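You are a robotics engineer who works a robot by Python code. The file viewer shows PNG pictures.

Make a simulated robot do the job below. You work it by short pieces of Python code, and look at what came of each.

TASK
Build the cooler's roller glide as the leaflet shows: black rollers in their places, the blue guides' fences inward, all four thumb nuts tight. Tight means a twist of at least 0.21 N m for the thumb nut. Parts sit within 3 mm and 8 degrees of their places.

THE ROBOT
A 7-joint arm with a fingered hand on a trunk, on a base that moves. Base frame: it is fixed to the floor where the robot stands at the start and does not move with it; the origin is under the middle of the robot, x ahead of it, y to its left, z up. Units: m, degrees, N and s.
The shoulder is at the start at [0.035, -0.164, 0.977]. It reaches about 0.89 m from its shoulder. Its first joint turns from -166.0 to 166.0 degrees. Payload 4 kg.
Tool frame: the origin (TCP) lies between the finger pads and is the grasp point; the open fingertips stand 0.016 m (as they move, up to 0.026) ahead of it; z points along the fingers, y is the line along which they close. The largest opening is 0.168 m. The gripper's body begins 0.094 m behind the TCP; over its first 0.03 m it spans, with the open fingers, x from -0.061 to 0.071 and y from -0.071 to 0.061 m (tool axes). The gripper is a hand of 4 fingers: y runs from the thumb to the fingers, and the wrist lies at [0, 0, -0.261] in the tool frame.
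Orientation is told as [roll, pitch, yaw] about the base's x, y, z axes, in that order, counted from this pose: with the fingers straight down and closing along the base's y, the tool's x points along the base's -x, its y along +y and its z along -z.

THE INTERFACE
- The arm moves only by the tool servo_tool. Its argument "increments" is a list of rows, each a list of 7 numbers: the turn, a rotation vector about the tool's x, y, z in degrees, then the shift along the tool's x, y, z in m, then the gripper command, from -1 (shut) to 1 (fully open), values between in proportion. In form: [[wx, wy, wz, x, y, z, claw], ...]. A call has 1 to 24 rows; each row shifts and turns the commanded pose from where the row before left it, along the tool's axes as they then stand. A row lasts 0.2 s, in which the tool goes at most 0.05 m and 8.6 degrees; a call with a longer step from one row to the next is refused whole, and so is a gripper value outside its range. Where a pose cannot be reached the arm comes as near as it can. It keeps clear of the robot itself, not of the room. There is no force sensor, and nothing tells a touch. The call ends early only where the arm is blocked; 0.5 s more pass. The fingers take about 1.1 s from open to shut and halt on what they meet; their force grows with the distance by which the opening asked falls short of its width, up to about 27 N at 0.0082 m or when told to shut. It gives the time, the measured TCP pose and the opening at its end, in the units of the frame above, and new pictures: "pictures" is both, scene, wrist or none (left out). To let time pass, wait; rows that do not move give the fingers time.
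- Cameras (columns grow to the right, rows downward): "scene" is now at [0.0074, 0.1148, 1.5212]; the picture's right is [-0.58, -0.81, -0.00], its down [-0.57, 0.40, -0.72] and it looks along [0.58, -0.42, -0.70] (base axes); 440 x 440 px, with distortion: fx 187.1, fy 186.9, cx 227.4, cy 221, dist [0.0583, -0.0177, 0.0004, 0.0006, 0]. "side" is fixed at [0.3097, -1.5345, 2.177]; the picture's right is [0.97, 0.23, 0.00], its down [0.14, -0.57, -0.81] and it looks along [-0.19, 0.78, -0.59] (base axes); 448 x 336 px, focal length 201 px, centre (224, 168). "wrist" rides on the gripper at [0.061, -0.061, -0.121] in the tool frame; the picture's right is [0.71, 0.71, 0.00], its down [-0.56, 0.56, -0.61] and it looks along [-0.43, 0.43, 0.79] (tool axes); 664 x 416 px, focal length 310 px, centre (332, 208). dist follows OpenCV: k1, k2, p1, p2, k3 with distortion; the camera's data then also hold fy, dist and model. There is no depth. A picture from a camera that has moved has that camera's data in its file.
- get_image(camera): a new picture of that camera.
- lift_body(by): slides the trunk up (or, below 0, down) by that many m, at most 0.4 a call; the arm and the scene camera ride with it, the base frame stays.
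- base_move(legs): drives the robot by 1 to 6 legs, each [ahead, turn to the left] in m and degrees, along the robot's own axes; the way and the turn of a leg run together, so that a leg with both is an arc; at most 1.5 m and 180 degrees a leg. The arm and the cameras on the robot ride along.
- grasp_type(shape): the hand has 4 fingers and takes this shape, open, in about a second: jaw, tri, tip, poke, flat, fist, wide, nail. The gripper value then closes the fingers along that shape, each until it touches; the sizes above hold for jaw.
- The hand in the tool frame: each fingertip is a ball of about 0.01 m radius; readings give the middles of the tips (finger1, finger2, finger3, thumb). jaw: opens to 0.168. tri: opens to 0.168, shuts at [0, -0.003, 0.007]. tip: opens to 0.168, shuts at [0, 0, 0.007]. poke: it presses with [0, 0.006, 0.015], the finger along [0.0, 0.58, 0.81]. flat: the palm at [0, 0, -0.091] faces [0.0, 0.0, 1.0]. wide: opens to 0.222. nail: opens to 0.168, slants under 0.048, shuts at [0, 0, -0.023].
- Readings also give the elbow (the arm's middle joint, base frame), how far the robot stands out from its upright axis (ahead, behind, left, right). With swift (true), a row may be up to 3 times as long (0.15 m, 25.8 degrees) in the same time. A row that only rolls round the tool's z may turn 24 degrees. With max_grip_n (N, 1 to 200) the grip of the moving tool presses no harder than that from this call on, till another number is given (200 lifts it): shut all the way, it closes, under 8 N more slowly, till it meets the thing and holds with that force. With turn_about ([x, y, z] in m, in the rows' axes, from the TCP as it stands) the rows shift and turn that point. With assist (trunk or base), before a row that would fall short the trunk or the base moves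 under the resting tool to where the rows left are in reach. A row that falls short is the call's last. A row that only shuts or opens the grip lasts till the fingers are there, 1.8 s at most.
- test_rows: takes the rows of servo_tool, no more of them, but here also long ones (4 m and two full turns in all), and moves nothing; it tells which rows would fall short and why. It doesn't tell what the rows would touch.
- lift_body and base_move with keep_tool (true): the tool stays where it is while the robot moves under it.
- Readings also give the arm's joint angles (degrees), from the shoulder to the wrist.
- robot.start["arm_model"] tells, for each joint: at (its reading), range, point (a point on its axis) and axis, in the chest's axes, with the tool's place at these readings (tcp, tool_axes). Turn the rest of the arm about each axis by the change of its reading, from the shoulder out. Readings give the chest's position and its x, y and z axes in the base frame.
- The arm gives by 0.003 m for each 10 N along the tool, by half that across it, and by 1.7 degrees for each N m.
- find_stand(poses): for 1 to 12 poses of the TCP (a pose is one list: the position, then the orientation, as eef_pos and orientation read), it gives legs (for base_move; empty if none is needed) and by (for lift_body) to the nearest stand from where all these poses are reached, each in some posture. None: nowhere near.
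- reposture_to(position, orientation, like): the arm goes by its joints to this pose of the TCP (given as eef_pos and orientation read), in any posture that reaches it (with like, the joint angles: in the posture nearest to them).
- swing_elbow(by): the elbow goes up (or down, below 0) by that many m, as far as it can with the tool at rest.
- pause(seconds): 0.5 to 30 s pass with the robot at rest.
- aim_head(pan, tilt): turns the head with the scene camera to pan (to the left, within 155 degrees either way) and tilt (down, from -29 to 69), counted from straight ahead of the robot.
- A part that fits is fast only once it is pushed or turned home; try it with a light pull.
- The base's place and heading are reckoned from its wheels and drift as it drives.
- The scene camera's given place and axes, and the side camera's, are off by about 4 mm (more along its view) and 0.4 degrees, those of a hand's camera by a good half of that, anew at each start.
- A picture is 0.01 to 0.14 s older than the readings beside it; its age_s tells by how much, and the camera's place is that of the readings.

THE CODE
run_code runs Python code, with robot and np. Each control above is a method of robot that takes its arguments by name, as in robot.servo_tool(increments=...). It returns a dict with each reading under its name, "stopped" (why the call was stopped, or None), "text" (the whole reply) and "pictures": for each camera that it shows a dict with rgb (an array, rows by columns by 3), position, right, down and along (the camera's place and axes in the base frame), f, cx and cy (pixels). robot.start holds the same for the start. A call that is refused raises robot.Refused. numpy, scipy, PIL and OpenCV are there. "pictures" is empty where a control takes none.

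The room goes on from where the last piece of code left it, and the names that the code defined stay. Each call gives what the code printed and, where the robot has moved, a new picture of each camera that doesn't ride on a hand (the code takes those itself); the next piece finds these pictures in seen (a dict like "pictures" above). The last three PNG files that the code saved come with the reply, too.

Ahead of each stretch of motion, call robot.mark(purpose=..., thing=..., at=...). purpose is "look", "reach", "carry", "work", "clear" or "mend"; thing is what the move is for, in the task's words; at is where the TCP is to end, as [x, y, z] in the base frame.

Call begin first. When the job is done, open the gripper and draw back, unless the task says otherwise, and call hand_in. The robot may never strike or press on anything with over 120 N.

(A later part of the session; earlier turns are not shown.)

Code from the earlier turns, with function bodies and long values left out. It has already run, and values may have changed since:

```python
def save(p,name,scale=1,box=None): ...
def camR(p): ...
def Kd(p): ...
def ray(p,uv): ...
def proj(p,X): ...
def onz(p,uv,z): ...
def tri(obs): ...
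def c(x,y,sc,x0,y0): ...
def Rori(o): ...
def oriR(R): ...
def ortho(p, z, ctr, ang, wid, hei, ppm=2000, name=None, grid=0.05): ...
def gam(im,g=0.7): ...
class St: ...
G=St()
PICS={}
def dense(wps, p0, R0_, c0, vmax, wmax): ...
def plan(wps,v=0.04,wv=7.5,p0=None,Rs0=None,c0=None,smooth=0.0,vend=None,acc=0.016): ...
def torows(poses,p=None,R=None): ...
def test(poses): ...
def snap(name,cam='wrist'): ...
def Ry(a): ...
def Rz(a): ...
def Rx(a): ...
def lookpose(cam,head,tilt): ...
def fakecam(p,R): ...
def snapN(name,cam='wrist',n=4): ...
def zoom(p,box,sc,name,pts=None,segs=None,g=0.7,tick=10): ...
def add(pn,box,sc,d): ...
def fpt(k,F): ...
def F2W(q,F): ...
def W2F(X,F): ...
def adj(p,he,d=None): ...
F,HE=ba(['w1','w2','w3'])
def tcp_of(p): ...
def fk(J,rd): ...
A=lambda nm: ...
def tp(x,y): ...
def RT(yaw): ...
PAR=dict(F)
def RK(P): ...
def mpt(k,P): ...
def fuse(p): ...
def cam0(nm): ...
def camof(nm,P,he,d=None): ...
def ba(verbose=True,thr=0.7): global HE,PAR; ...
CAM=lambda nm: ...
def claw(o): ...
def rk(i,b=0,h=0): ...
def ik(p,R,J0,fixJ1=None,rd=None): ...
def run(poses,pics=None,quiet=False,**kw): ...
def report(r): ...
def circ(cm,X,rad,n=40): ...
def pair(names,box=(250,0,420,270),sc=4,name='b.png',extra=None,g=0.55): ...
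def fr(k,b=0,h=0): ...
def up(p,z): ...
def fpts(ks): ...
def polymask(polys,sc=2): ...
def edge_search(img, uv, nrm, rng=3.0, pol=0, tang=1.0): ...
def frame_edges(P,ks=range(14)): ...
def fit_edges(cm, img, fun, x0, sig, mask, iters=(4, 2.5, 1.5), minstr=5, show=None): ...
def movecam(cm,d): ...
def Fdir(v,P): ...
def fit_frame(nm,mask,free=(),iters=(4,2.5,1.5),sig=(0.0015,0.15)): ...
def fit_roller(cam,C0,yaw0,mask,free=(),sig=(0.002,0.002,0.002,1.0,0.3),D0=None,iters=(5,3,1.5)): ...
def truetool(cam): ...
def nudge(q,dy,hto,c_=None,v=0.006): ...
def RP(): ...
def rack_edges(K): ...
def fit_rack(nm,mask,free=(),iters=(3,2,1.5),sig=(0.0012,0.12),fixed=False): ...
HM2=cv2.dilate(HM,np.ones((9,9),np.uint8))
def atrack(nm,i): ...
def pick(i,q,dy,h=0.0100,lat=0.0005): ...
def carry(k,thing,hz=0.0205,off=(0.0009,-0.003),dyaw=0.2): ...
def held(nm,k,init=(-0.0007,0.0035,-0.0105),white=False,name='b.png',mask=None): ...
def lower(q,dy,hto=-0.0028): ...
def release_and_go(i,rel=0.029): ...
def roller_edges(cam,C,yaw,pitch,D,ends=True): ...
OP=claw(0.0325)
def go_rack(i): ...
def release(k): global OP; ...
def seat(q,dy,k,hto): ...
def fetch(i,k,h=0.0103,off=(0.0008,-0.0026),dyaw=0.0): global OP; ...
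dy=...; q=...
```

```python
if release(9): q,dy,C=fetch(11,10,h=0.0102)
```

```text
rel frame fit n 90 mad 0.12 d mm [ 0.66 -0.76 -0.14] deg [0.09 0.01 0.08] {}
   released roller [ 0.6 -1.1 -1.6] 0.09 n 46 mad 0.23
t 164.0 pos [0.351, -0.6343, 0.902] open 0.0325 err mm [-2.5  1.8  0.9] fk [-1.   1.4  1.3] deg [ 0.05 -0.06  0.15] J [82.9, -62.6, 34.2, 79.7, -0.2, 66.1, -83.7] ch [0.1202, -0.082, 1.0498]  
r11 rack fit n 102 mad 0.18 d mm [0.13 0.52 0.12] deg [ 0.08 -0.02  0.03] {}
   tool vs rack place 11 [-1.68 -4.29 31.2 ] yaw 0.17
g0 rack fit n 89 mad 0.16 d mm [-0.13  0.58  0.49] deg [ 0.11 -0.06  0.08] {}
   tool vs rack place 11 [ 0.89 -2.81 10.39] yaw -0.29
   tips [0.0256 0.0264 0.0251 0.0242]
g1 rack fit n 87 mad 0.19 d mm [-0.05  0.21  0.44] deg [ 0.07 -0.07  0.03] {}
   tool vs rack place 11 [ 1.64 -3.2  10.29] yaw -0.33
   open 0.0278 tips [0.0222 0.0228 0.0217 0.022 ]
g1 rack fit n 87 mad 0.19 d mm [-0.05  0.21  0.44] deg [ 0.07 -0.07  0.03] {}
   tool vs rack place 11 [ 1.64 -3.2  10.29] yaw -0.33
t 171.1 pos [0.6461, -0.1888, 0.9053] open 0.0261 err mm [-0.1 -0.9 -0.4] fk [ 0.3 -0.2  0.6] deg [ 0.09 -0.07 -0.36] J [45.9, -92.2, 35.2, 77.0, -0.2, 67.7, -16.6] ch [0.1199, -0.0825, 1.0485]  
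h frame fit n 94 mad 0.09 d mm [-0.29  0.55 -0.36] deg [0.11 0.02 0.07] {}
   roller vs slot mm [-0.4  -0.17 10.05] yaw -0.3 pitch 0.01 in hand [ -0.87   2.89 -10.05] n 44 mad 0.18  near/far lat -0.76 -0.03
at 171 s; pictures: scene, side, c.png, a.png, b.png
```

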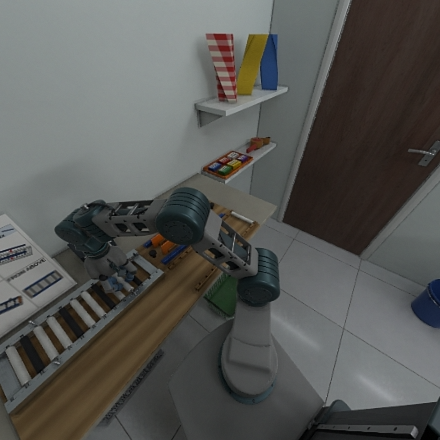

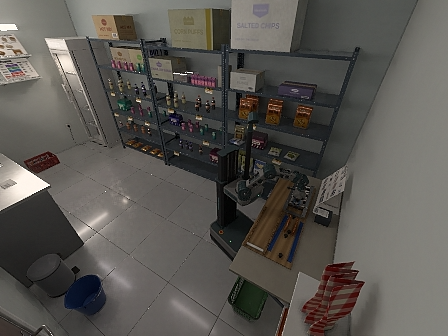

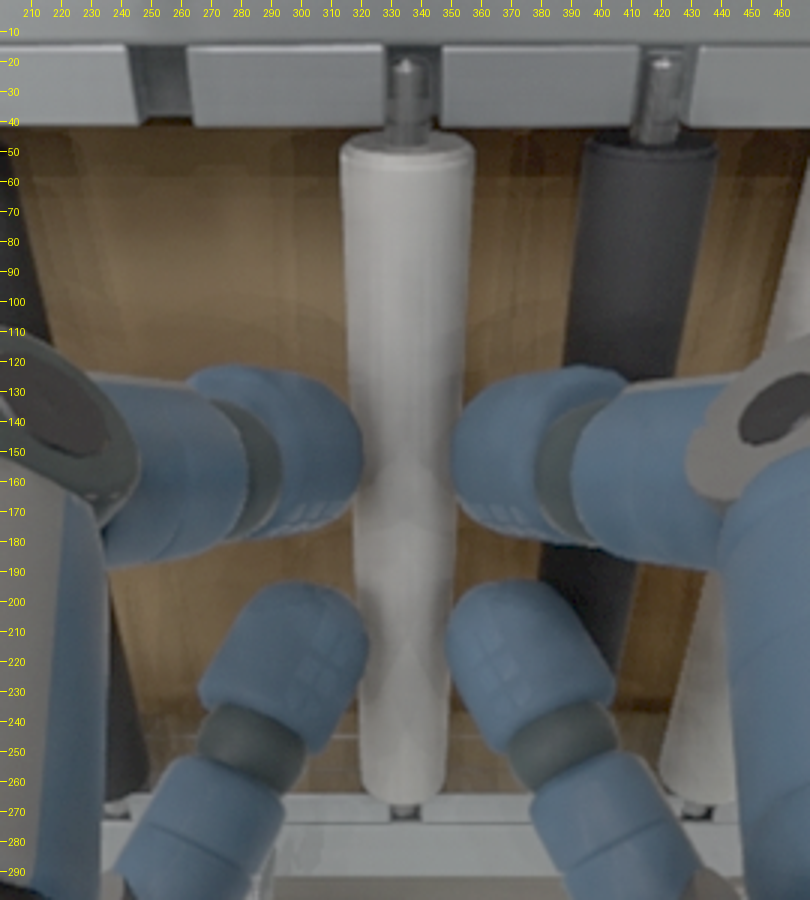

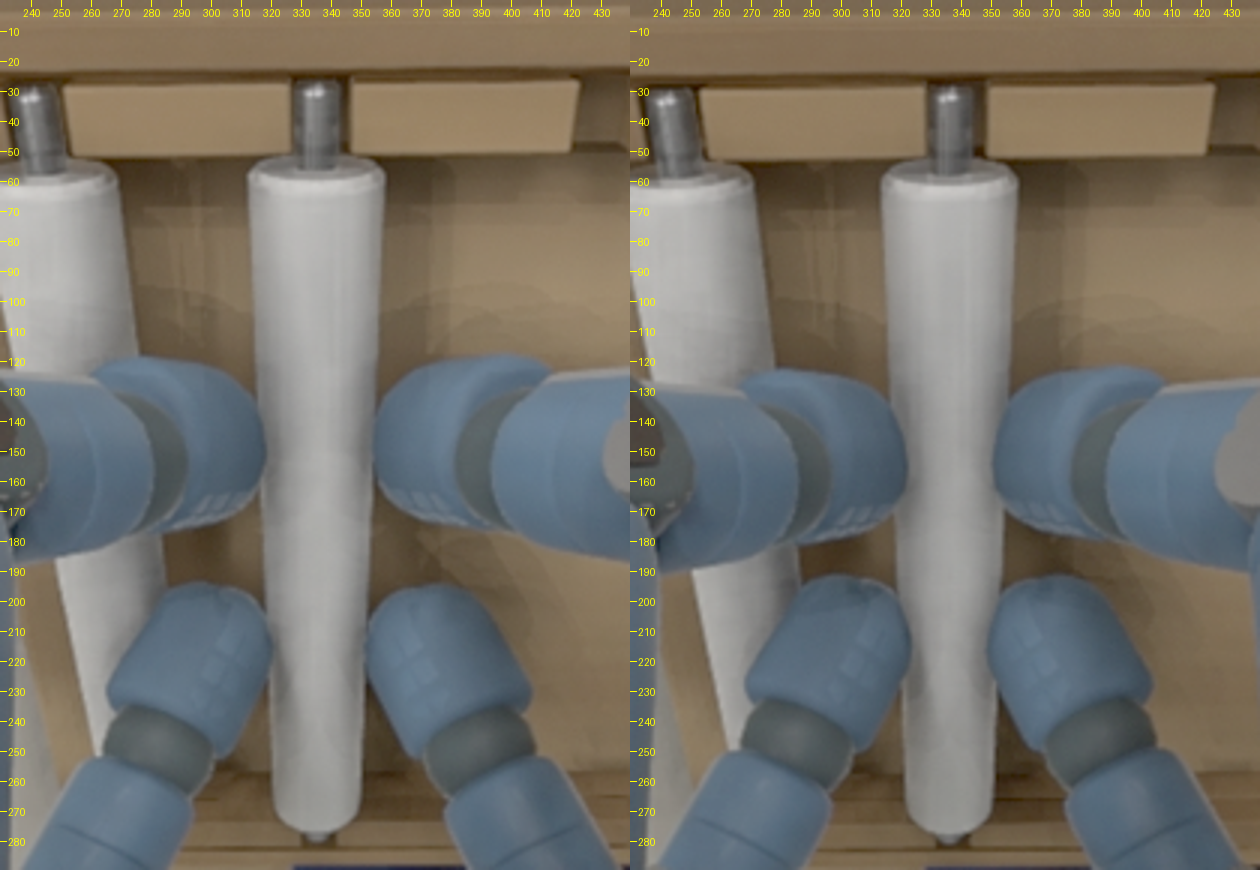

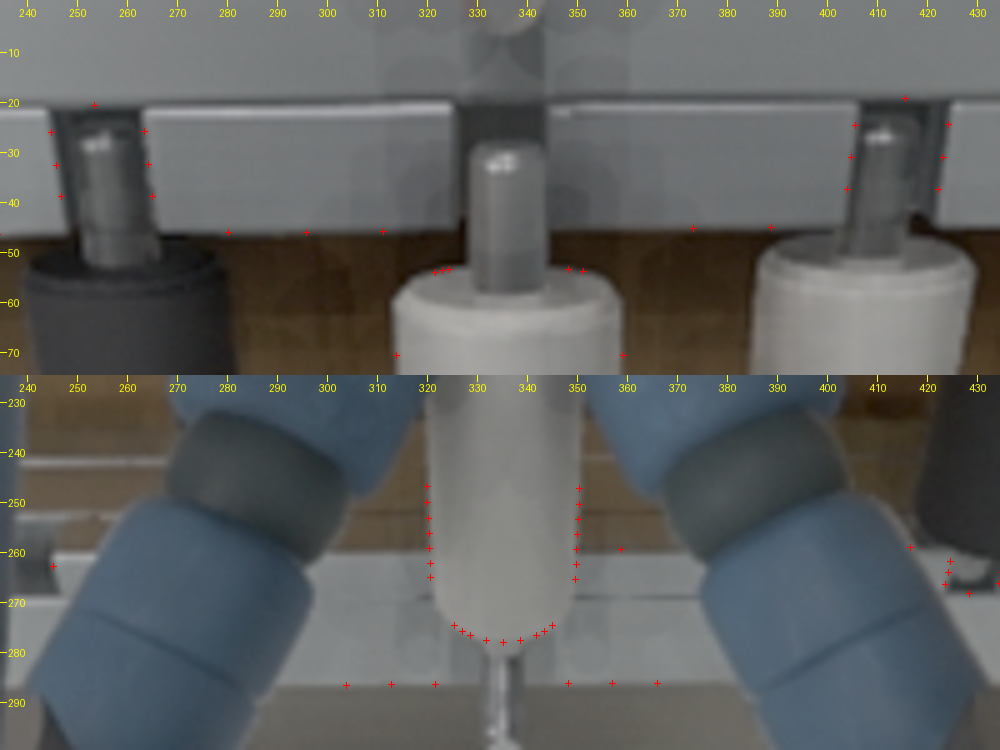

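```python
def seat(q,dy,k,hto):
    inh0=G.inh.copy();q=q.copy();q[0]*=0.8;dy*=0.8
    lower(q,dy,hto);snapN('hs',n=3);q,dy,C=held('hs',k,init=G.inh,white=True,name='c.png')
    z=q[2]-G.inh[2]+inh0[2]
    ok=z<0.003 and abs(q[0])+0.069*abs(np.radians(dy))<0.0015 and abs(q[1])<0.002
    print('   in slots',ok,round(z*1000,1));return ok
if seat(q,dy,10,0.001) and release(10): q,dy,C=fetch(12,12,h=0.0102)
```

```text
t 172.7 pos [0.6462, -0.1884, 0.8969] open 0.0263 err mm [-0.1 -0.1  0.2] fk [ 0.1 -0.   0.7] deg [ 0.05 -0.09 -0.09] J [46.1, -92.4, 35.9, 77.7, -0.1, 66.3, -17.2] ch [0.1198, -0.0824, 1.0485]  
hs frame fit n 88 mad 0.12 d mm [ 0.26 -0.03 -0.38] deg [ 0.11 -0.01  0.04] {}
   roller vs slot mm [-0.09  0.21  1.68] yaw -0.05 pitch 0.0 in hand [-0.99  2.64 -9.87] n 32 mad 0.09  near/far lat -0.15 -0.02
   in slots True 1.5
rel frame fit n 80 mad 0.12 d mm [-0.1  -0.12 -0.72] deg [ 0.1  -0.02  0.04] {}
   released roller [ 0.2 -1.2 -2.1] -0.18 n 46 mad 0.19
t 179.3 pos [0.3431, -0.6691, 0.9006] open 0.0331 err mm [-0.4  1.  -0.5] fk [ 0.  -0.   1.5] deg [0.1  0.02 0.16] J [81.2, -57.4, 39.0, 72.2, -0.1, 68.9, -87.3] ch [0.1204, -0.0836, 1.0523]  
r12 rack fit n 88 mad 0.19 d mm [-0.48  1.47 -0.22] deg [ 0.11 -0.13  0.04] {}
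   tool vs rack place 12 [-1.7  -3.64 30.27] yaw 0.17
g0 rack fit n 41 mad 0.15 d mm [-0.6  -0.79  0.16] deg [0.04 0.02 0.01] {}
   tool vs rack place 12 [ 3.94 -2.99 10.75] yaw -0.35
   tips [0.0259 0.0257 0.0262 0.025 ]
g1 rack fit n 70 mad 0.18 d mm [-0.26  1.37 -0.13] deg [ 0.03 -0.1   0.  ] {}
   tool vs rack place 12 [ 1.21 -2.96 10.28] yaw -0.31
   open 0.0284 tips [0.0216 0.022  0.0221 0.0213]
g1 rack fit n 70 mad 0.18 d mm [-0.26  1.37 -0.13] deg [ 0.03 -0.1   0.  ] {}
   tool vs rack place 12 [ 1.21 -2.96 10.28] yaw -0.31
t 186.3 pos [0.6286, -0.2508, 0.9066] open 0.0292 err mm [ 0.2 -1.4  0.9] fk [-1.1 -2.   1.1] deg [ 0.07  0.11 -0.37] J [50.8, -89.5, 32.7, 81.3, -0.2, 66.1, -24.2] ch [0.1186, -0.0829, 1.05]  
h frame fit n 69 mad 0.11 d mm [ 0.81 -0.02 -0.33] deg [0.11 0.03 0.04] {}
   roller vs slot mm [ 1.35  1.39 10.22] yaw 0.39 pitch 0.01 in hand [ -0.53   3.08 -10.69] n 46 mad 0.15  near/far lat 1.82 0.88
at 186 s; pictures: scene, side, c.png, a.png, b.png
```

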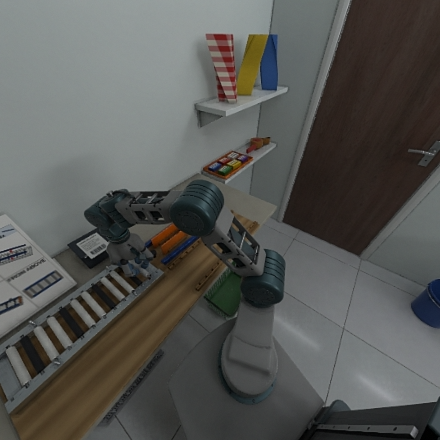

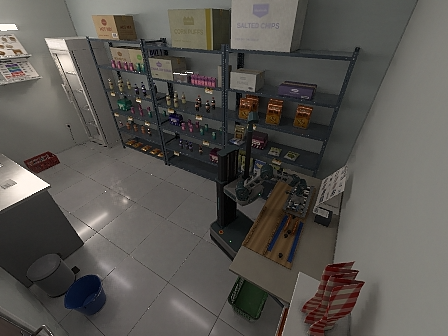

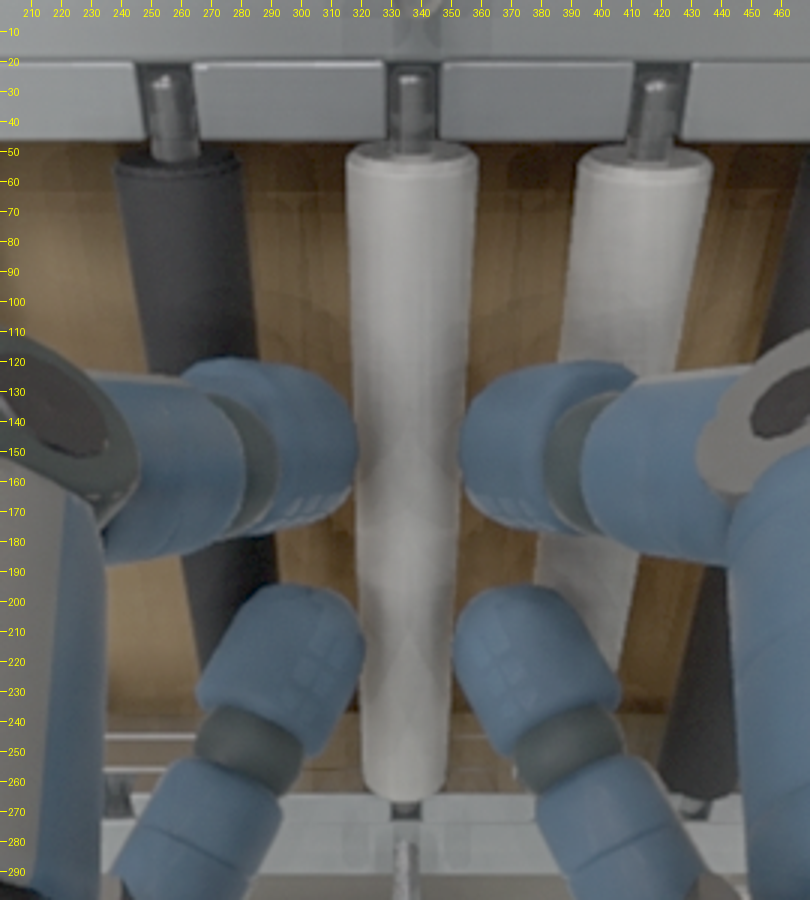

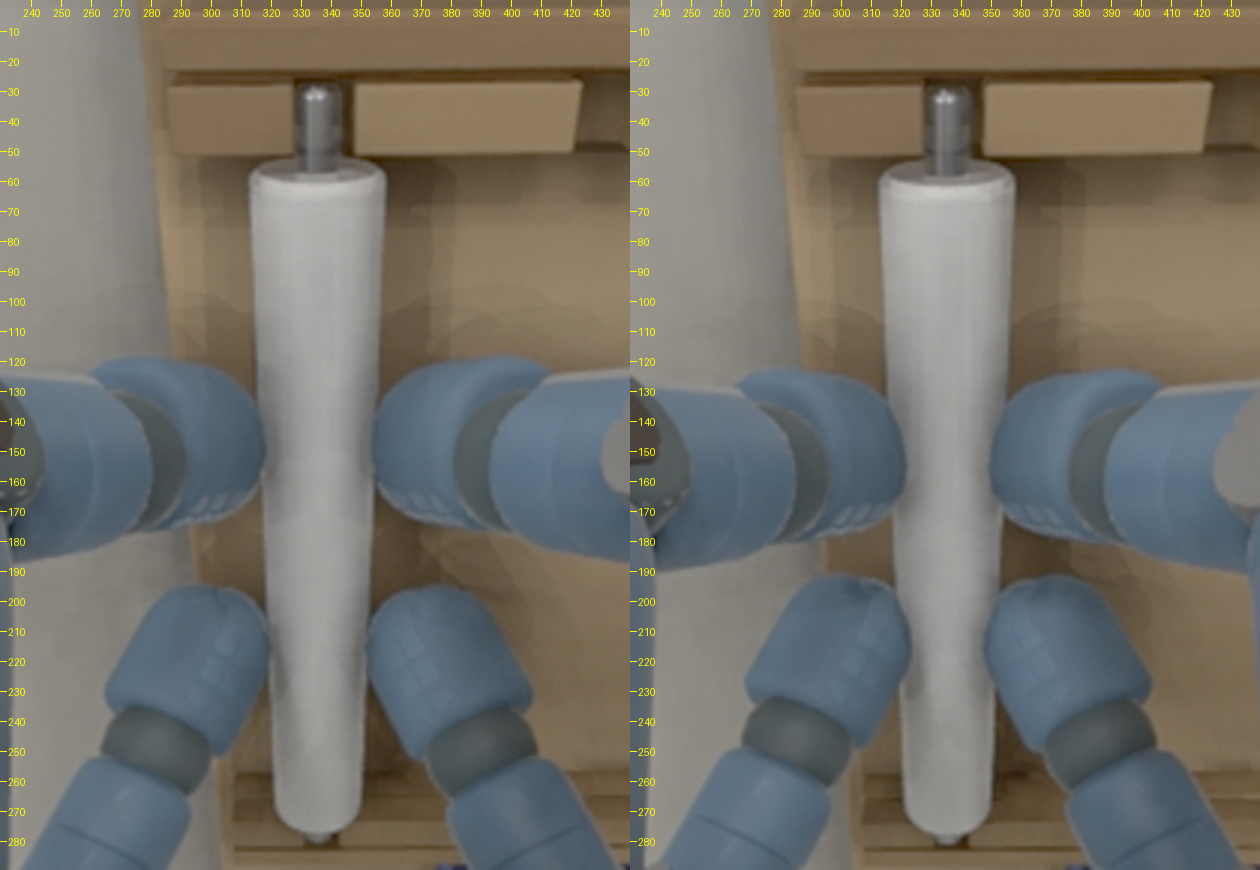

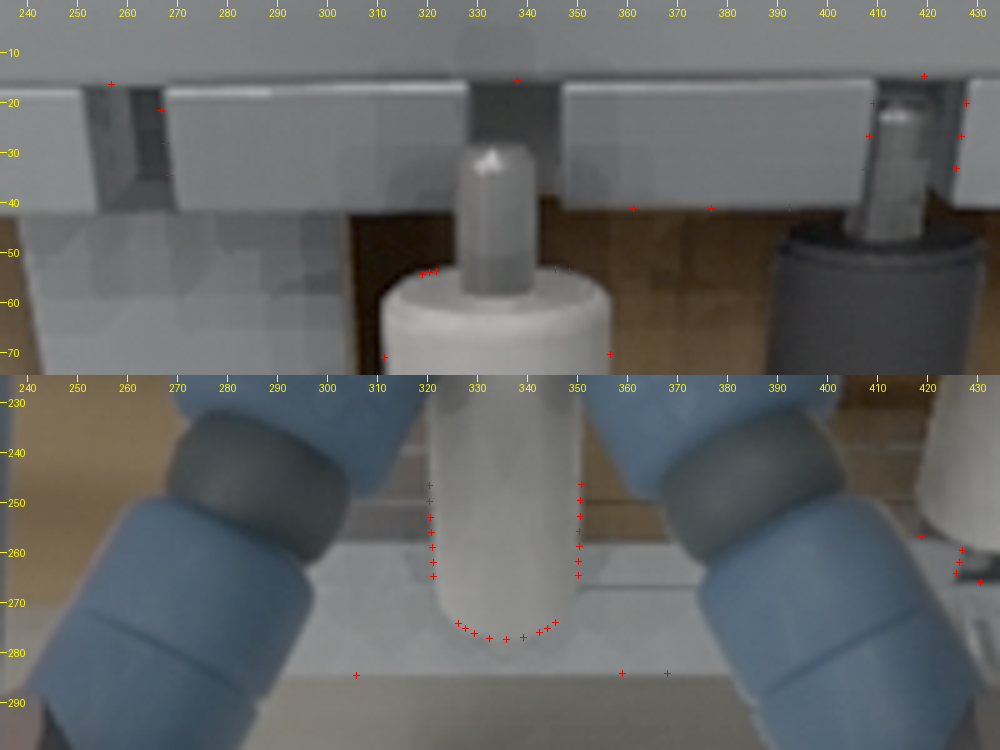

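```python
print(seat(q,dy,12,-0.0005) and release(12))
RC={}
for i in (6,8,10,11,12): RC[i]=fit_rack('r%d'%i,HM2)[0]
ims=[gam(PICS['r%d'%i]['rgb'])[230:416] for i in (6,8,10,12)]
save(np.concatenate(ims,0),'a.png',2)
```

```text
t 187.9 pos [0.6275, -0.2491, 0.8945] open 0.0293 err mm [ 0.1 -1.1 -0.5] fk [-1.8 -2.1  0.5] deg [ 0.08  0.11 -0.16] J [51.2, -90.1, 33.4, 82.5, -0.2, 64.2, -23.9] ch [0.1186, -0.083, 1.05]  
hs frame fit n 65 mad 0.15 d mm [ 0.97  0.47 -0.37] deg [0.12 0.02 0.06] {}
   roller vs slot mm [ 0.12 -1.06 -1.37] yaw 0.25 pitch 0.01 in hand [ -0.44   2.66 -10.88] n 44 mad 0.19  near/far lat 0.42 -0.18
   in slots True -1.2
rel frame fit n 62 mad 0.15 d mm [ 0.64  0.36 -0.51] deg [ 0.07 -0.    0.1 ] {}
   released roller [-0.5 -0.9 -2.2] 0.09 n 44 mad 0.21
True
r6 rack fit n 133 mad 0.19 d mm [-0.01  0.66  0.06] deg [ 0.05 -0.04 -0.01] {}
r8 rack fit n 136 mad 0.14 d mm [-0.4   0.94  0.56] deg [ 0.03 -0.07  0.03] {}
r10 rack fit n 113 mad 0.17 d mm [0.72 0.35 0.56] deg [ 0.01 -0.07  0.03] {}
r11 rack fit n 102 mad 0.18 d mm [0.13 0.52 0.12] deg [ 0.08 -0.02  0.03] {}
r12 rack fit n 88 mad 0.19 d mm [-0.48  1.47 -0.22] deg [ 0.11 -0.13  0.04] {}
at 189 s; pictures: scene, side, c.png, a.png
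```

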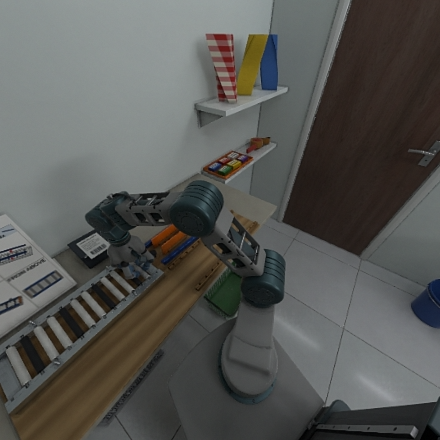

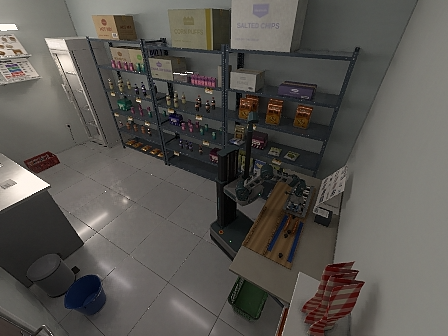

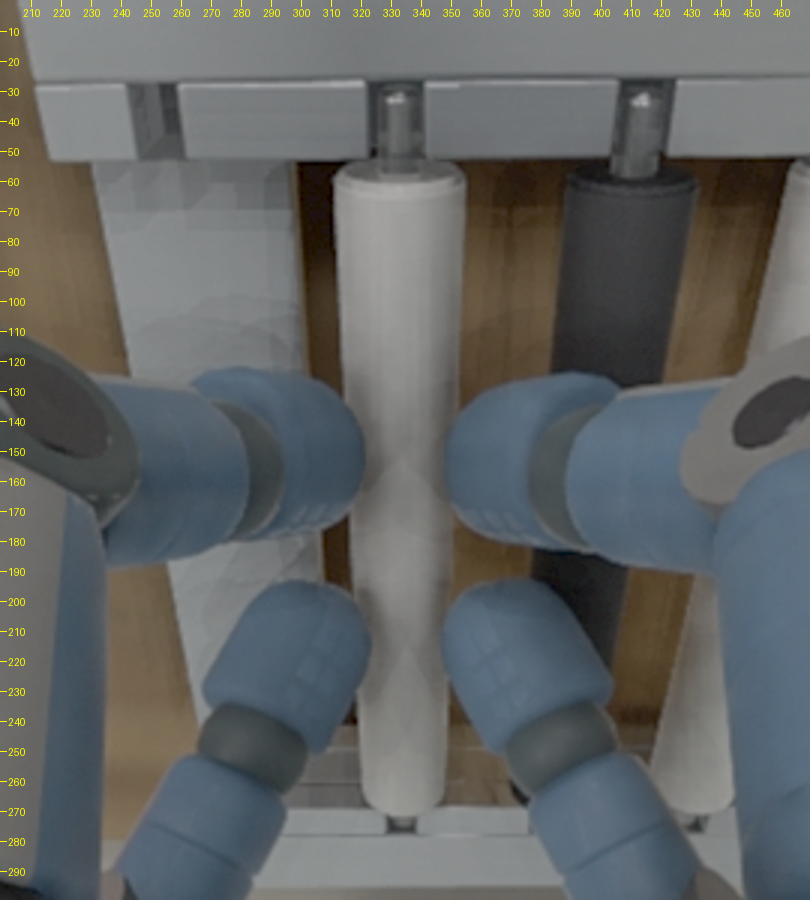

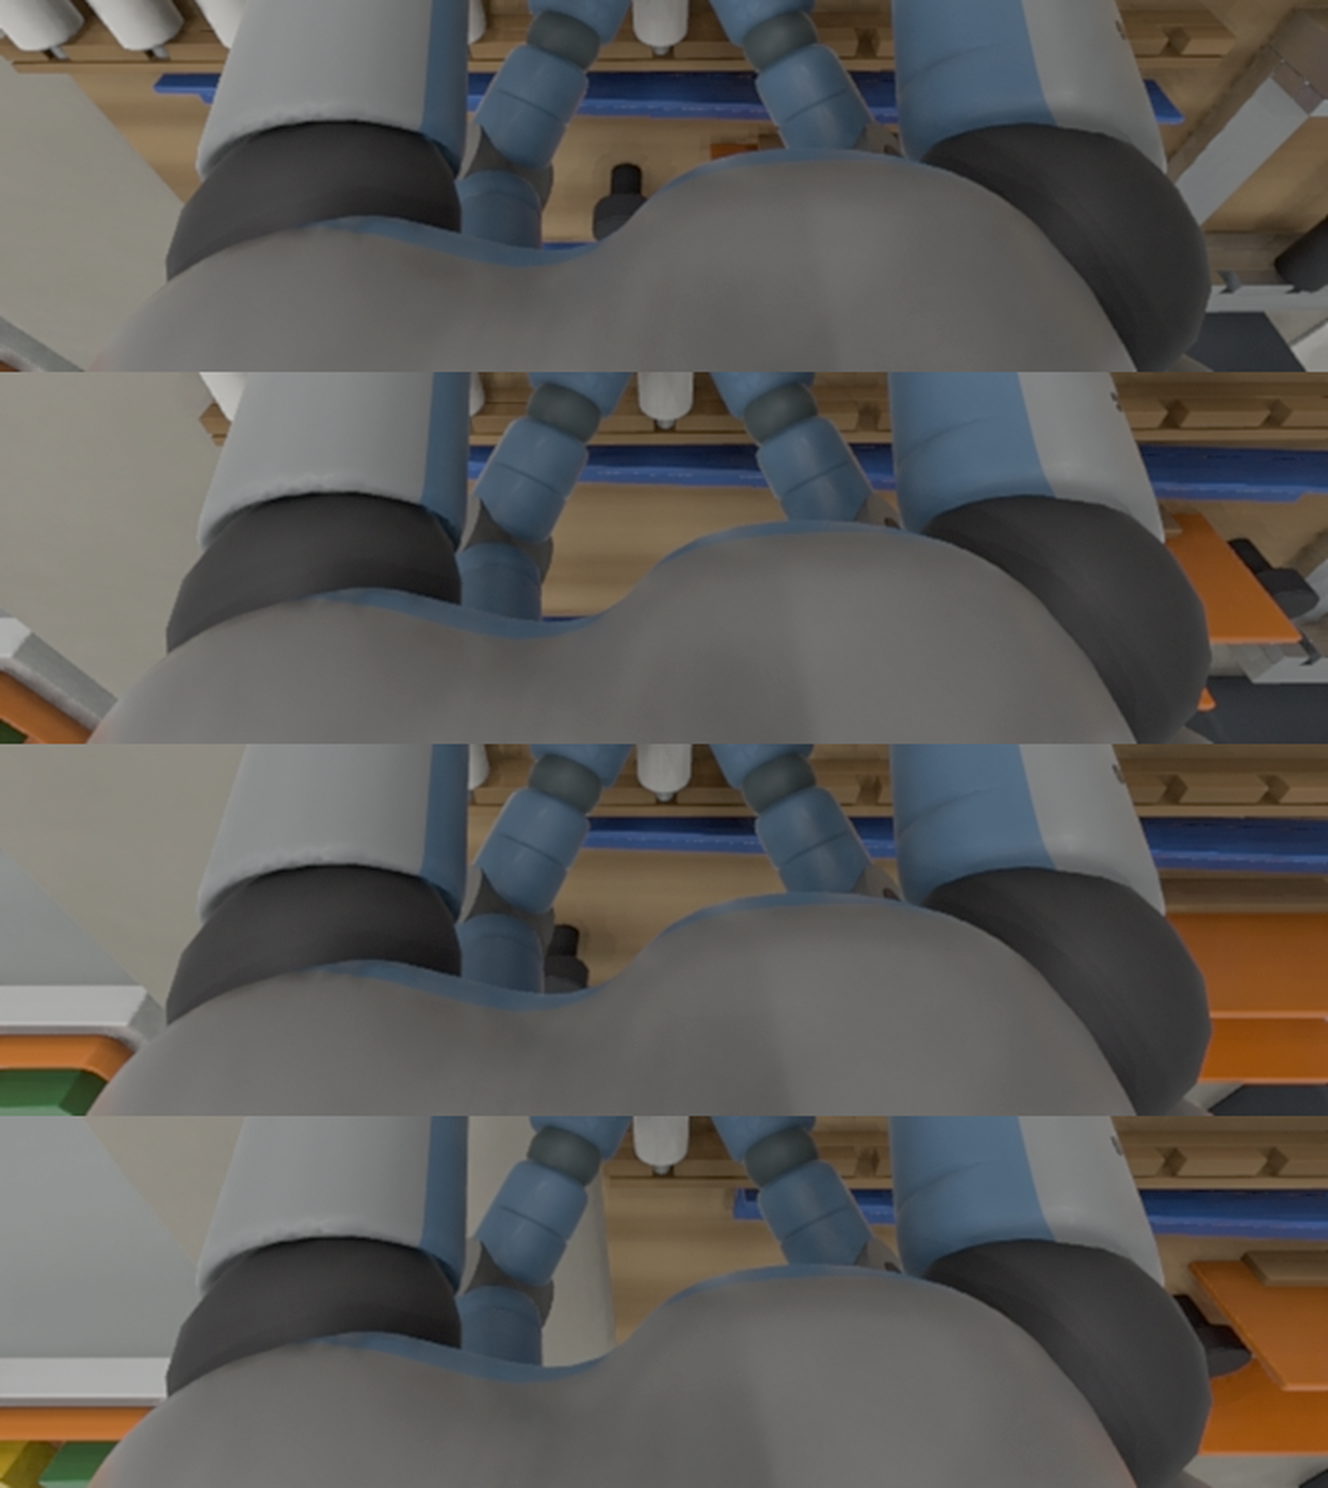

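```python
zoom(CAM('w2'),(0,85,260,215),5,'a.png',g=0.55);zoom(CAM('w7'),(0,200,360,330),4,'b.png',g=0.55,tick=20);zoom(CAM('w1'),(0,0,230,210),5,'c.png',g=0.55);
```

```text
at 189 s; pictures: a.png, b.png, c.png
```

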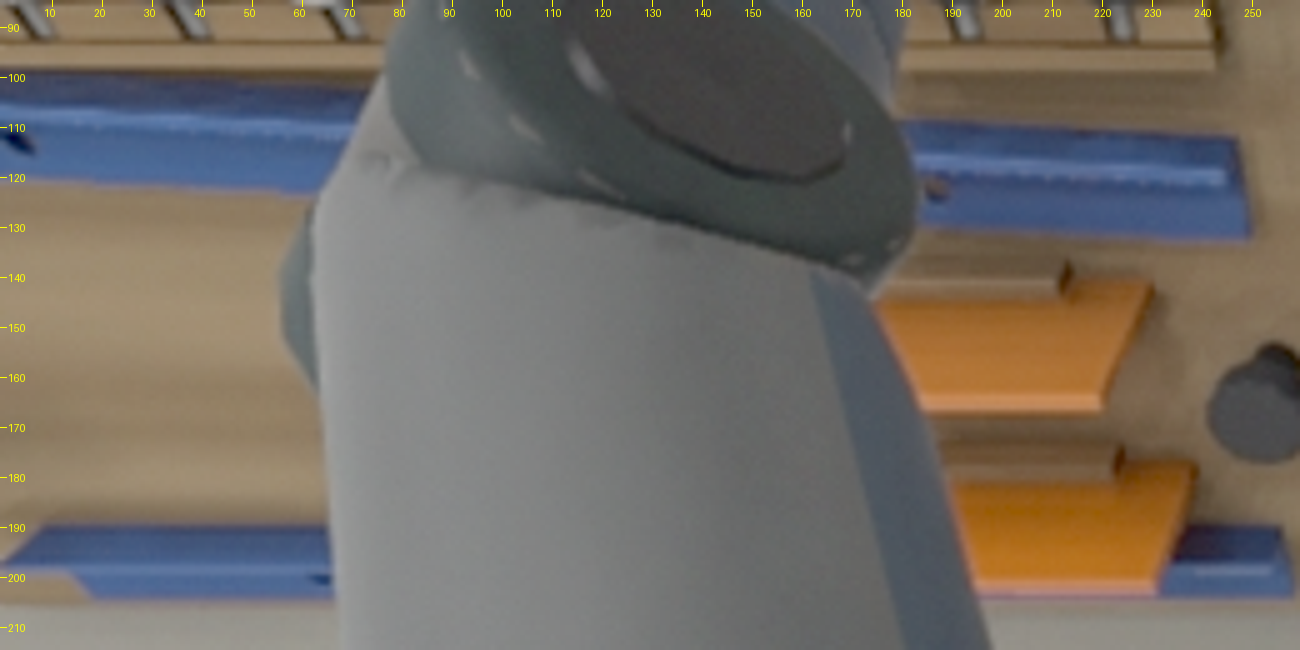

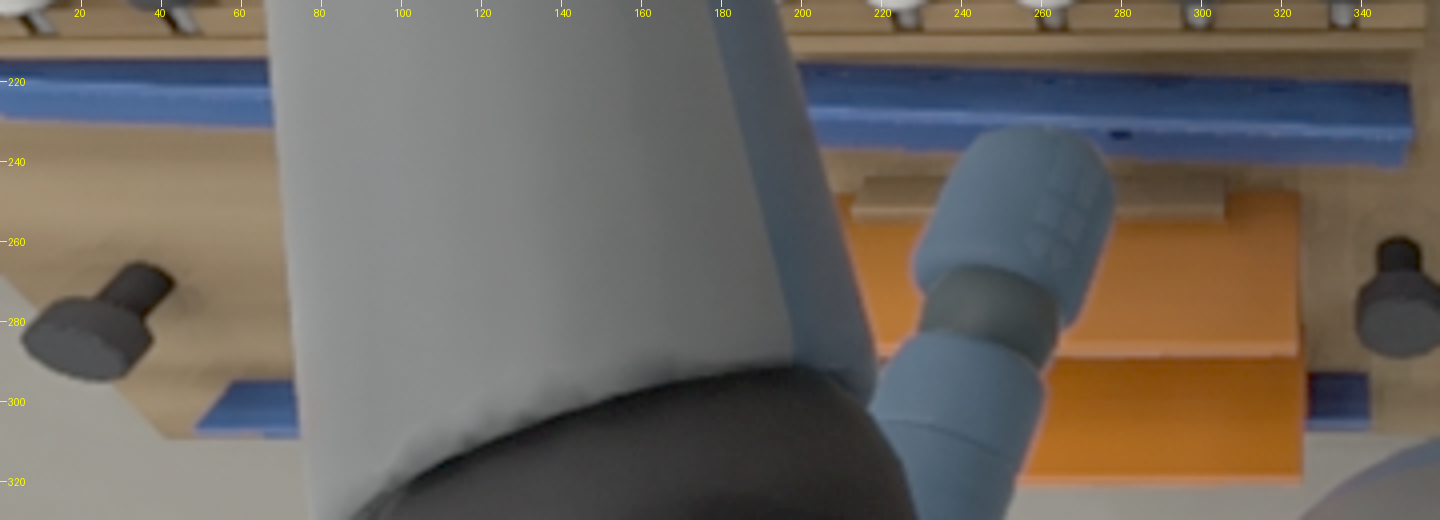

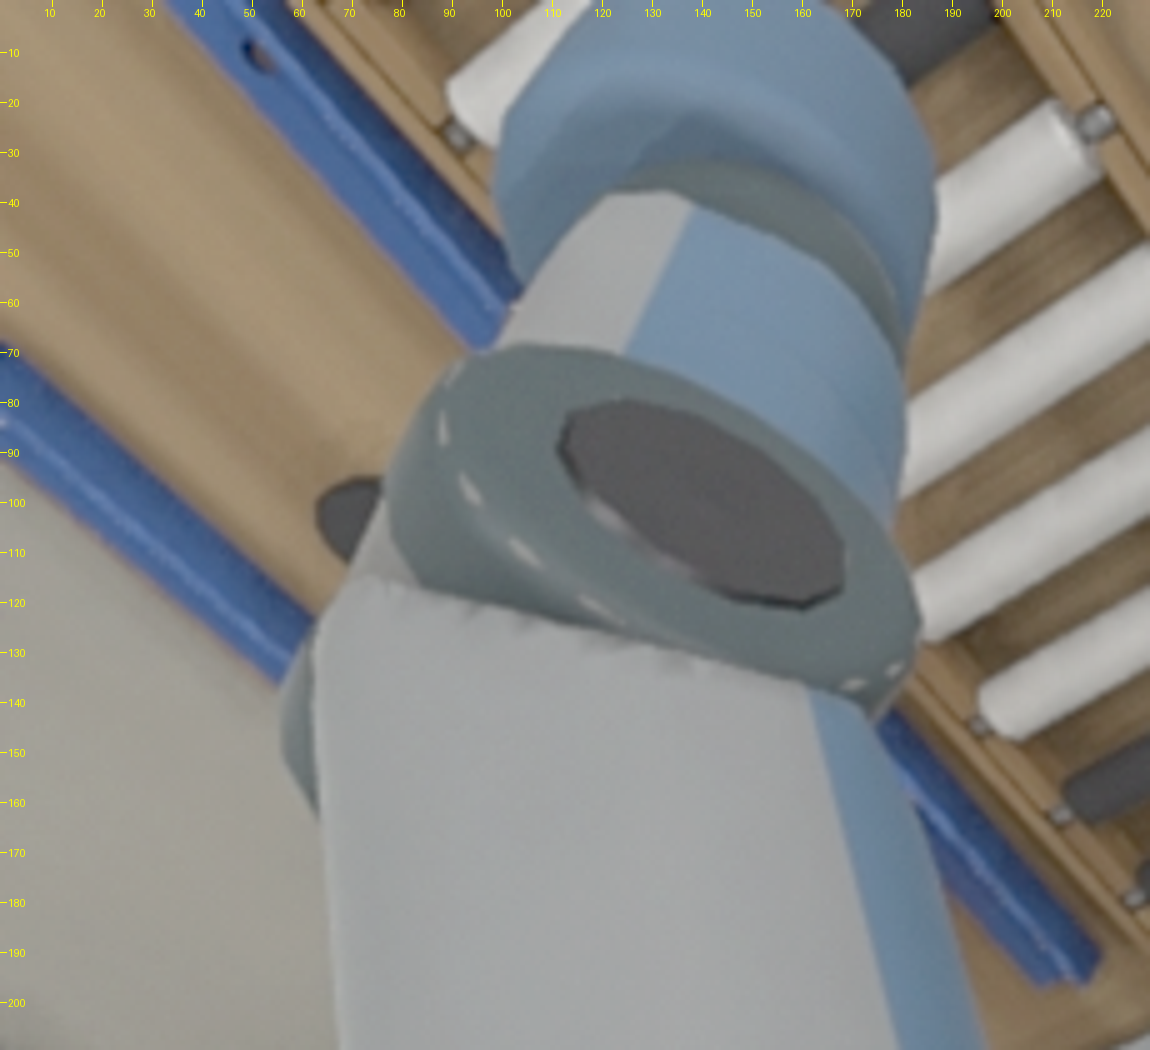

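```python
RKF=RK(PAR);RK0=dict(RKF,zt=0)
def T(label,*obs):
    X,e=tri([(CAM(n) if isinstance(n,str) else n,c(x,y,sc,*bx)) for n,x,y,sc,bx in obs]);print(label,(W2F(X,RK0)*1000).round(1),np.abs(e).max(1));return X
b2=(5,(0,85));b6=(7,(190,170));b7=(4,(0,200));b1=(5,(0,0));b8=(5,(240,0))
T('G1 L bottom',('w2',1240,138,*b2),('w6',1116,268,*b6),('w7',1410,83,*b7),('w1',1102,955,*b1),('w8',573,1147,*b8))
T('G1 L fence top near',('w2',1226,170,*b2),('w6',1121,338,*b6),('w7',1414,127,*b7),('w8',577,1214,*b8))
T('G1 L fence top far',('w2',1226,185,*b2),('w6',1121,352,*b6),('w7',1414,138,*b7),('w8',577,1226,*b8))
T('G1 L flange far',('w2',1251,240,*b2),('w6',1106,407,*b6),('w7',1403,165,*b7),('w1',1040,987,*b1),('w8',560,1258,*b8))
T('G1 hole L',('w2',937,188,*b2),('w6',660,343,*b6),('w7',1120,130,*b7))
T('G1 hole R',('w2',18,140,*b2),('w1',258,55,*b1))
T('G2 L bottom',('w2',1280,527,*b2),('w6',1055,745,*b6),('w7',1368,372,*b7))
T('G2 R bottom',('w2',43,527,*b2),('w7',232,381,*b7))
T('G2 R fence',('w2',-2,570,*b2),('w7',193,430,*b7))
T('O1 L top',('w2',1102,402,*b2),('w6',941,681,*b6),('w7',1299,348,*b7))
T('O1 L bot',('w2',1153,283,*b2),('w6',944,448,*b6),('w7',1300,191,*b7))
T('O2 L top',('w2',1158,587,*b2),('w6',950,901,*b6),('w7',1303,480,*b7))
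T('nut far top',('w6',100,537,2,(0,0)),('w7',77,352,*b7))
T('nutA top',('w2',170,785,8,(230,70)),('w6',1106,660,*b6),('w7',1400,325,*b7))
T('nutA foot',('w2',205,705,8,(230,70)),('w6',1101,550,*b6),('w7',1399,252,*b7))
for lab,n,x,y,sc,bx,z in [('G1 R fence top','w6',27,413,2,(0,0),0.873),('G1 R flange','w6',68,433,2,(0,0),0.857),('G2 R flange','w2',92,600,5,(0,85),0.857),('G2 hole R','w2',320,577,5,(0,85),0.857),('O1 R bot','w6',153,450,7,(190,170),0.853),('O2 L bot','w2',1197,462,5,(0,85),0.853)]:
    print(lab,(W2F(onz(CAM(n),c(x,y,sc,*bx),z),RK0)*1000).round(1))
print('frame centre in rack coords',W2F(F2W((0,0,0),PAR),RK0),PAR['th'],PAR['rth'])
```

```text
G1 L bottom [-18.3 103.8 857.3] [0.1 0.3 0.2 0.2 0.8]
G1 L fence top near [-18.3 103.4 875.7] [0.2 0.3 0.5 0.4]
G1 L fence top far [-18.3 106.5 876.2] [0.2 0.2 0.2 0.5]
G1 L flange far [-16.9 130.1 861.6] [0.2 0.9 0.1 0.3 0.3]
G1 hole L [ 61.  116.2 861.2] [0.4 0.3 0.3]
G1 hole R [284.8 103.1 862.3] [0. 0.]
G2 L bottom [ -8.1 228.9 857.8] [0.4 0.2 0.2]
G2 R bottom [372.3 231.4 858.1] [0.3 0.3]
G2 R fence [374.5 234.1 875.1] [0.3 0.3]
O1 L top [ 11.8 145.5 912.5] [0.1 0.3 0.2]
O1 L bot [ 12.6 145.1 857.2] [0.1 0.2 0.4]
O2 L top [ 11.8 206.8 911.2] [0.1 0.1 0.1]
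nut far top [342.7 158.3 902.1] [0.2 0.2]
nutA top [-16.4 167.9 887.4] [0.5 0.8 0.5]
nutA foot [-16.8 171.  857.7] [0.1 0.3 0.5]
G1 R fence top [364.4  86.  873. ]
G1 R flange [370.  113.9 857. ]
G2 R flange [380.  262.8 857. ]
G2 hole R [300.5 252.5 857. ]
O1 R bot [160.4 148.6 853. ]
O2 L bot [ 14.7 208.6 853. ]
frame centre in rack coords [-0.2713  0.155   0.8852] -16.347303315196882 -16.355517666604456
at 189 s; pictures: none, as the robot has not moved
```

```python
tc=adj(fakecam(np.zeros(3),np.eye(3)),HE)
def onplane(uv,ax,off=0):
    v=ray(tc,uv);t=(off-tc['position'][ax])/v[ax];return ((tc['position']+t*v)*1000).round(1)
print('h1 picture, d=0.021')
print('finger1 distal joint',onplane(c(775,318,2,0,0),1),'knuckle disc',onplane(c(910,278,2,0,0),1,-0.013))
print('thumb distal joint',onplane(c(572,318,2,0,0),0),'knuckle disc',onplane(c(452,280,2,0,0),0,0.013))
print('finger2 distal joint',onplane(c(770,492,2,0,0),0),'middle end',onplane(c(835,600,2,0,0),0),'knuckle',onplane(c(860,620,2,0,0),0))
print('finger3 distal joint',onplane(c(573,492,2,0,0),1),'middle end',onplane(c(518,598,2,0,0),1),'knuckle',onplane(c(510,628,2,0,0),1))
print('open: disc',onplane(c(280,200,2,0,0),0,0.013),'w8 disc',onplane(c(1085,200,2,0,0),1,-0.013))
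for i,uv in ((6,(626,180)),(10,(565,940-744))):
    u=c(*uv,2,0,230);print('nut foot',i,(W2F(onz(RC[i],u,0.859),RK0)*1000).round(1))
print('nut',(W2F(onz(RC[12],c(1215,1345-1116,2,0,230),0.882),RK0)*1000).round(1),(W2F(onz(CAM('w6'),c(215,690,7,190,170),0.887),RK0)*1000).round(1))
print('O1 R bottom',(W2F(onz(RC[12],c(1190,1263-1116,2,0,230),0.857),RK0)*1000).round(1),'top',(W2F(onz(RC[12],c(1284,1388-1116,2,0,230),0.912),RK0)*1000).round(1),'O2 R top',(W2F(onz(RC[12],c(1200,1452-1116,2,0,230),0.912),RK0)*1000).round(1))
print('holder O1',(W2F(onz(CAM('w6'),c(828,420,7,190,170),0.857),RK0)*1000).round(1),(W2F(onz(CAM('w6'),c(252,422,7,190,170),0.857),RK0)*1000).round(1))
S2=snapN('S2','scene',6);zoom(S2,(90,180,260,300),7,'a.png',g=0.6);
```

```text
h1 picture, d=0.021
finger1 distal joint [31.8 -0.  -5.1] knuckle disc [ 58.3 -13.  -44.7]
thumb distal joint [  0.  -29.8  -2.6] knuckle disc [ 13.  -56.2 -42.1]
finger2 distal joint [ 0.  36.6 -8.6] middle end [ -0.   56.6 -31. ] knuckle [  0.   66.8 -31.7]
finger3 distal joint [-34.2   0.  -10.3] middle end [-49.8   0.  -33.9] knuckle [-50.4   0.  -41.5]
open: disc [ 13.  -76.3 -51. ] w8 disc [ 77.1 -13.  -53.4]
nut foot 6 [194.9 171.1 859. ]
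nut foot 10 [366.7 184.3 859. ]
nut [146.1 172.  882. ] [145.5 176.6 887. ]
O1 R bottom [153.  147.5 857. ] top [154.4 147.7 912. ] O2 R top [155.  206.3 912. ]
holder O1 [ 33.5 138.5 857. ] [138.5 138.2 857. ]
at 189 s; pictures: a.png
```

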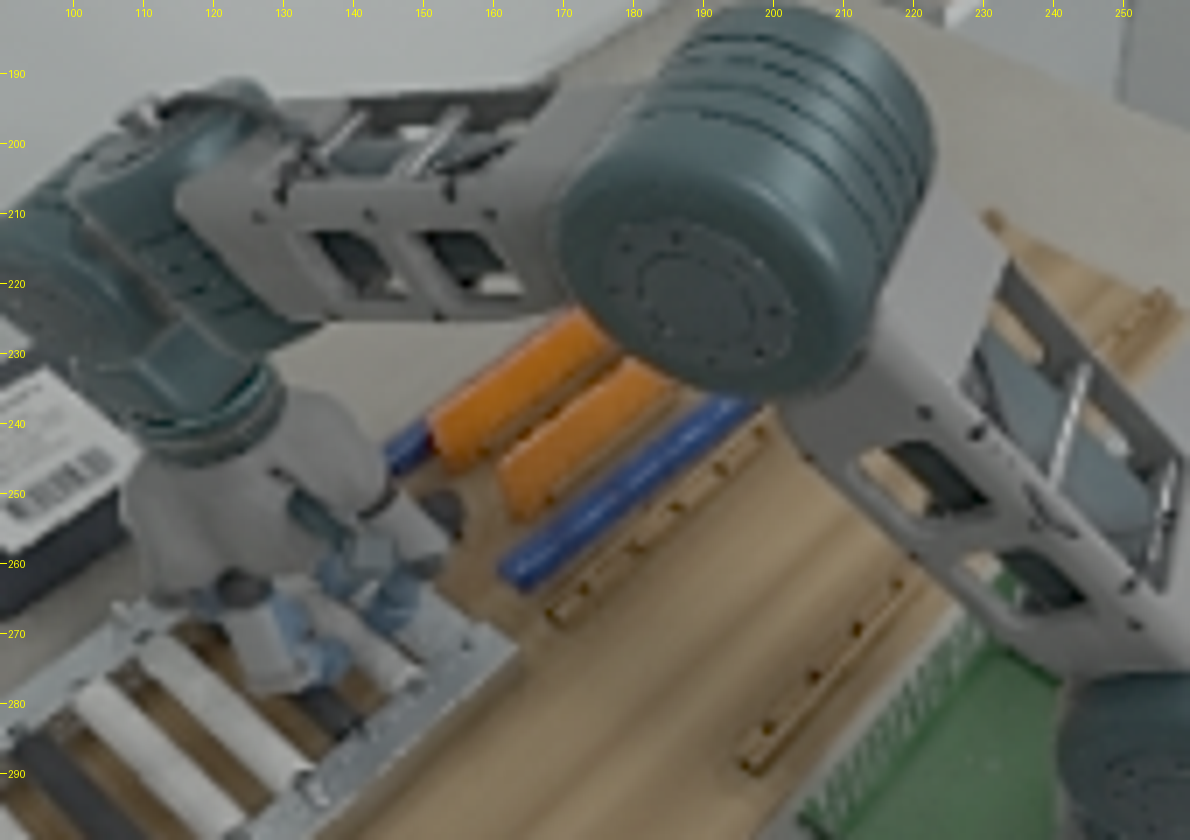

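```python
def rw(a,b,z): return F2W((a/1000,b/1000,z),RK0)
def Rrel(dyaw): return RT(PAR['rth']-45+dyaw)
robot.mark(purpose='reach',thing='blue guide',at=[float(x) for x in rw(203,104,0.878)])
cg=claw(0.0175)
ps=[(G.p+[0,0,0.004],G.R,G.c)]
ps+=plan([(up(G.p,0.95),G.R,G.c),(rw(203,97,0.95),Rrel(-2),cg),(rw(203,97,0.915),Rrel(-2),cg)],smooth=0.6,v=0.04,acc=0.014,vend=0.008,p0=ps[0][0])
r=run(ps);print(r['fingertips'])
snapN('ga',n=3)
GD=dict(L=0.1915,W=0.027,tf=0.004,H=0.019,tw=0.0035,hu=0.1123,hw=0.017,hr=0.0034)
def gpose(o,yaw,pitch=0,roll=0):
    # yaw: heading of the direction fence -> flange
    a=np.radians(yaw);M=np.array([[np.sin(a),np.cos(a),0],[-np.cos(a),np.sin(a),0],[0,0,1]])
    return np.array(o,float),M@Ry(pitch)@Rx(roll)
def gsegs(gp,D=None):
    D=D or GD;o,M=gp;L=D['L'];prof=[(0,0),(0,D['H']),(D['tw'],D['H']),(D['tw'],D['tf']),(D['W'],D['tf']),(D['W'],0),(0,0)]
    S=[[(u,w,z) for u in(-L,L)] for w,z in prof[:-1]]+[[(u,w,z) for w,z in prof] for u in(-L,L)]
    S+=[[(u+D['hr']*np.cos(t),D['hw']+D['hr']*np.sin(t),D['tf']) for t in np.linspace(0,2*np.pi,20)] for u in(-D['hu'],D['hu'])]
    return [np.array(s_)@M.T+o for s_ in S]
g1=gpose(rw(172.9,92.6,0.857),PAR['rth']-3.35)
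zoom(CAM('ga'),(0,0,664,416),2,'a.png',tick=50,g=0.6);zoom(CAM('ga'),(0,100,664,260),2,'b.png',segs=gsegs(g1),tick=50,g=0.6);
```

```text
t 192.2 pos [0.4914, -0.5187, 0.9145] open 0.0164 err mm [ 0.2  0.4 -0.5] fk [-1.6  0.6  0.1] deg [0.18 0.13 0.15] J [71.6, -73.0, 30.7, 82.7, -0.2, 66.8, -60.0] ch [0.1185, -0.083, 1.0495]  
[[0.0179, -0.0003, 0.0076], [0.0, 0.0186, 0.0075], [-0.0189, 0.0005, 0.0069], [-0.0001, -0.018, 0.0068]]
at 192 s; pictures: scene, side, a.png, b.png
```

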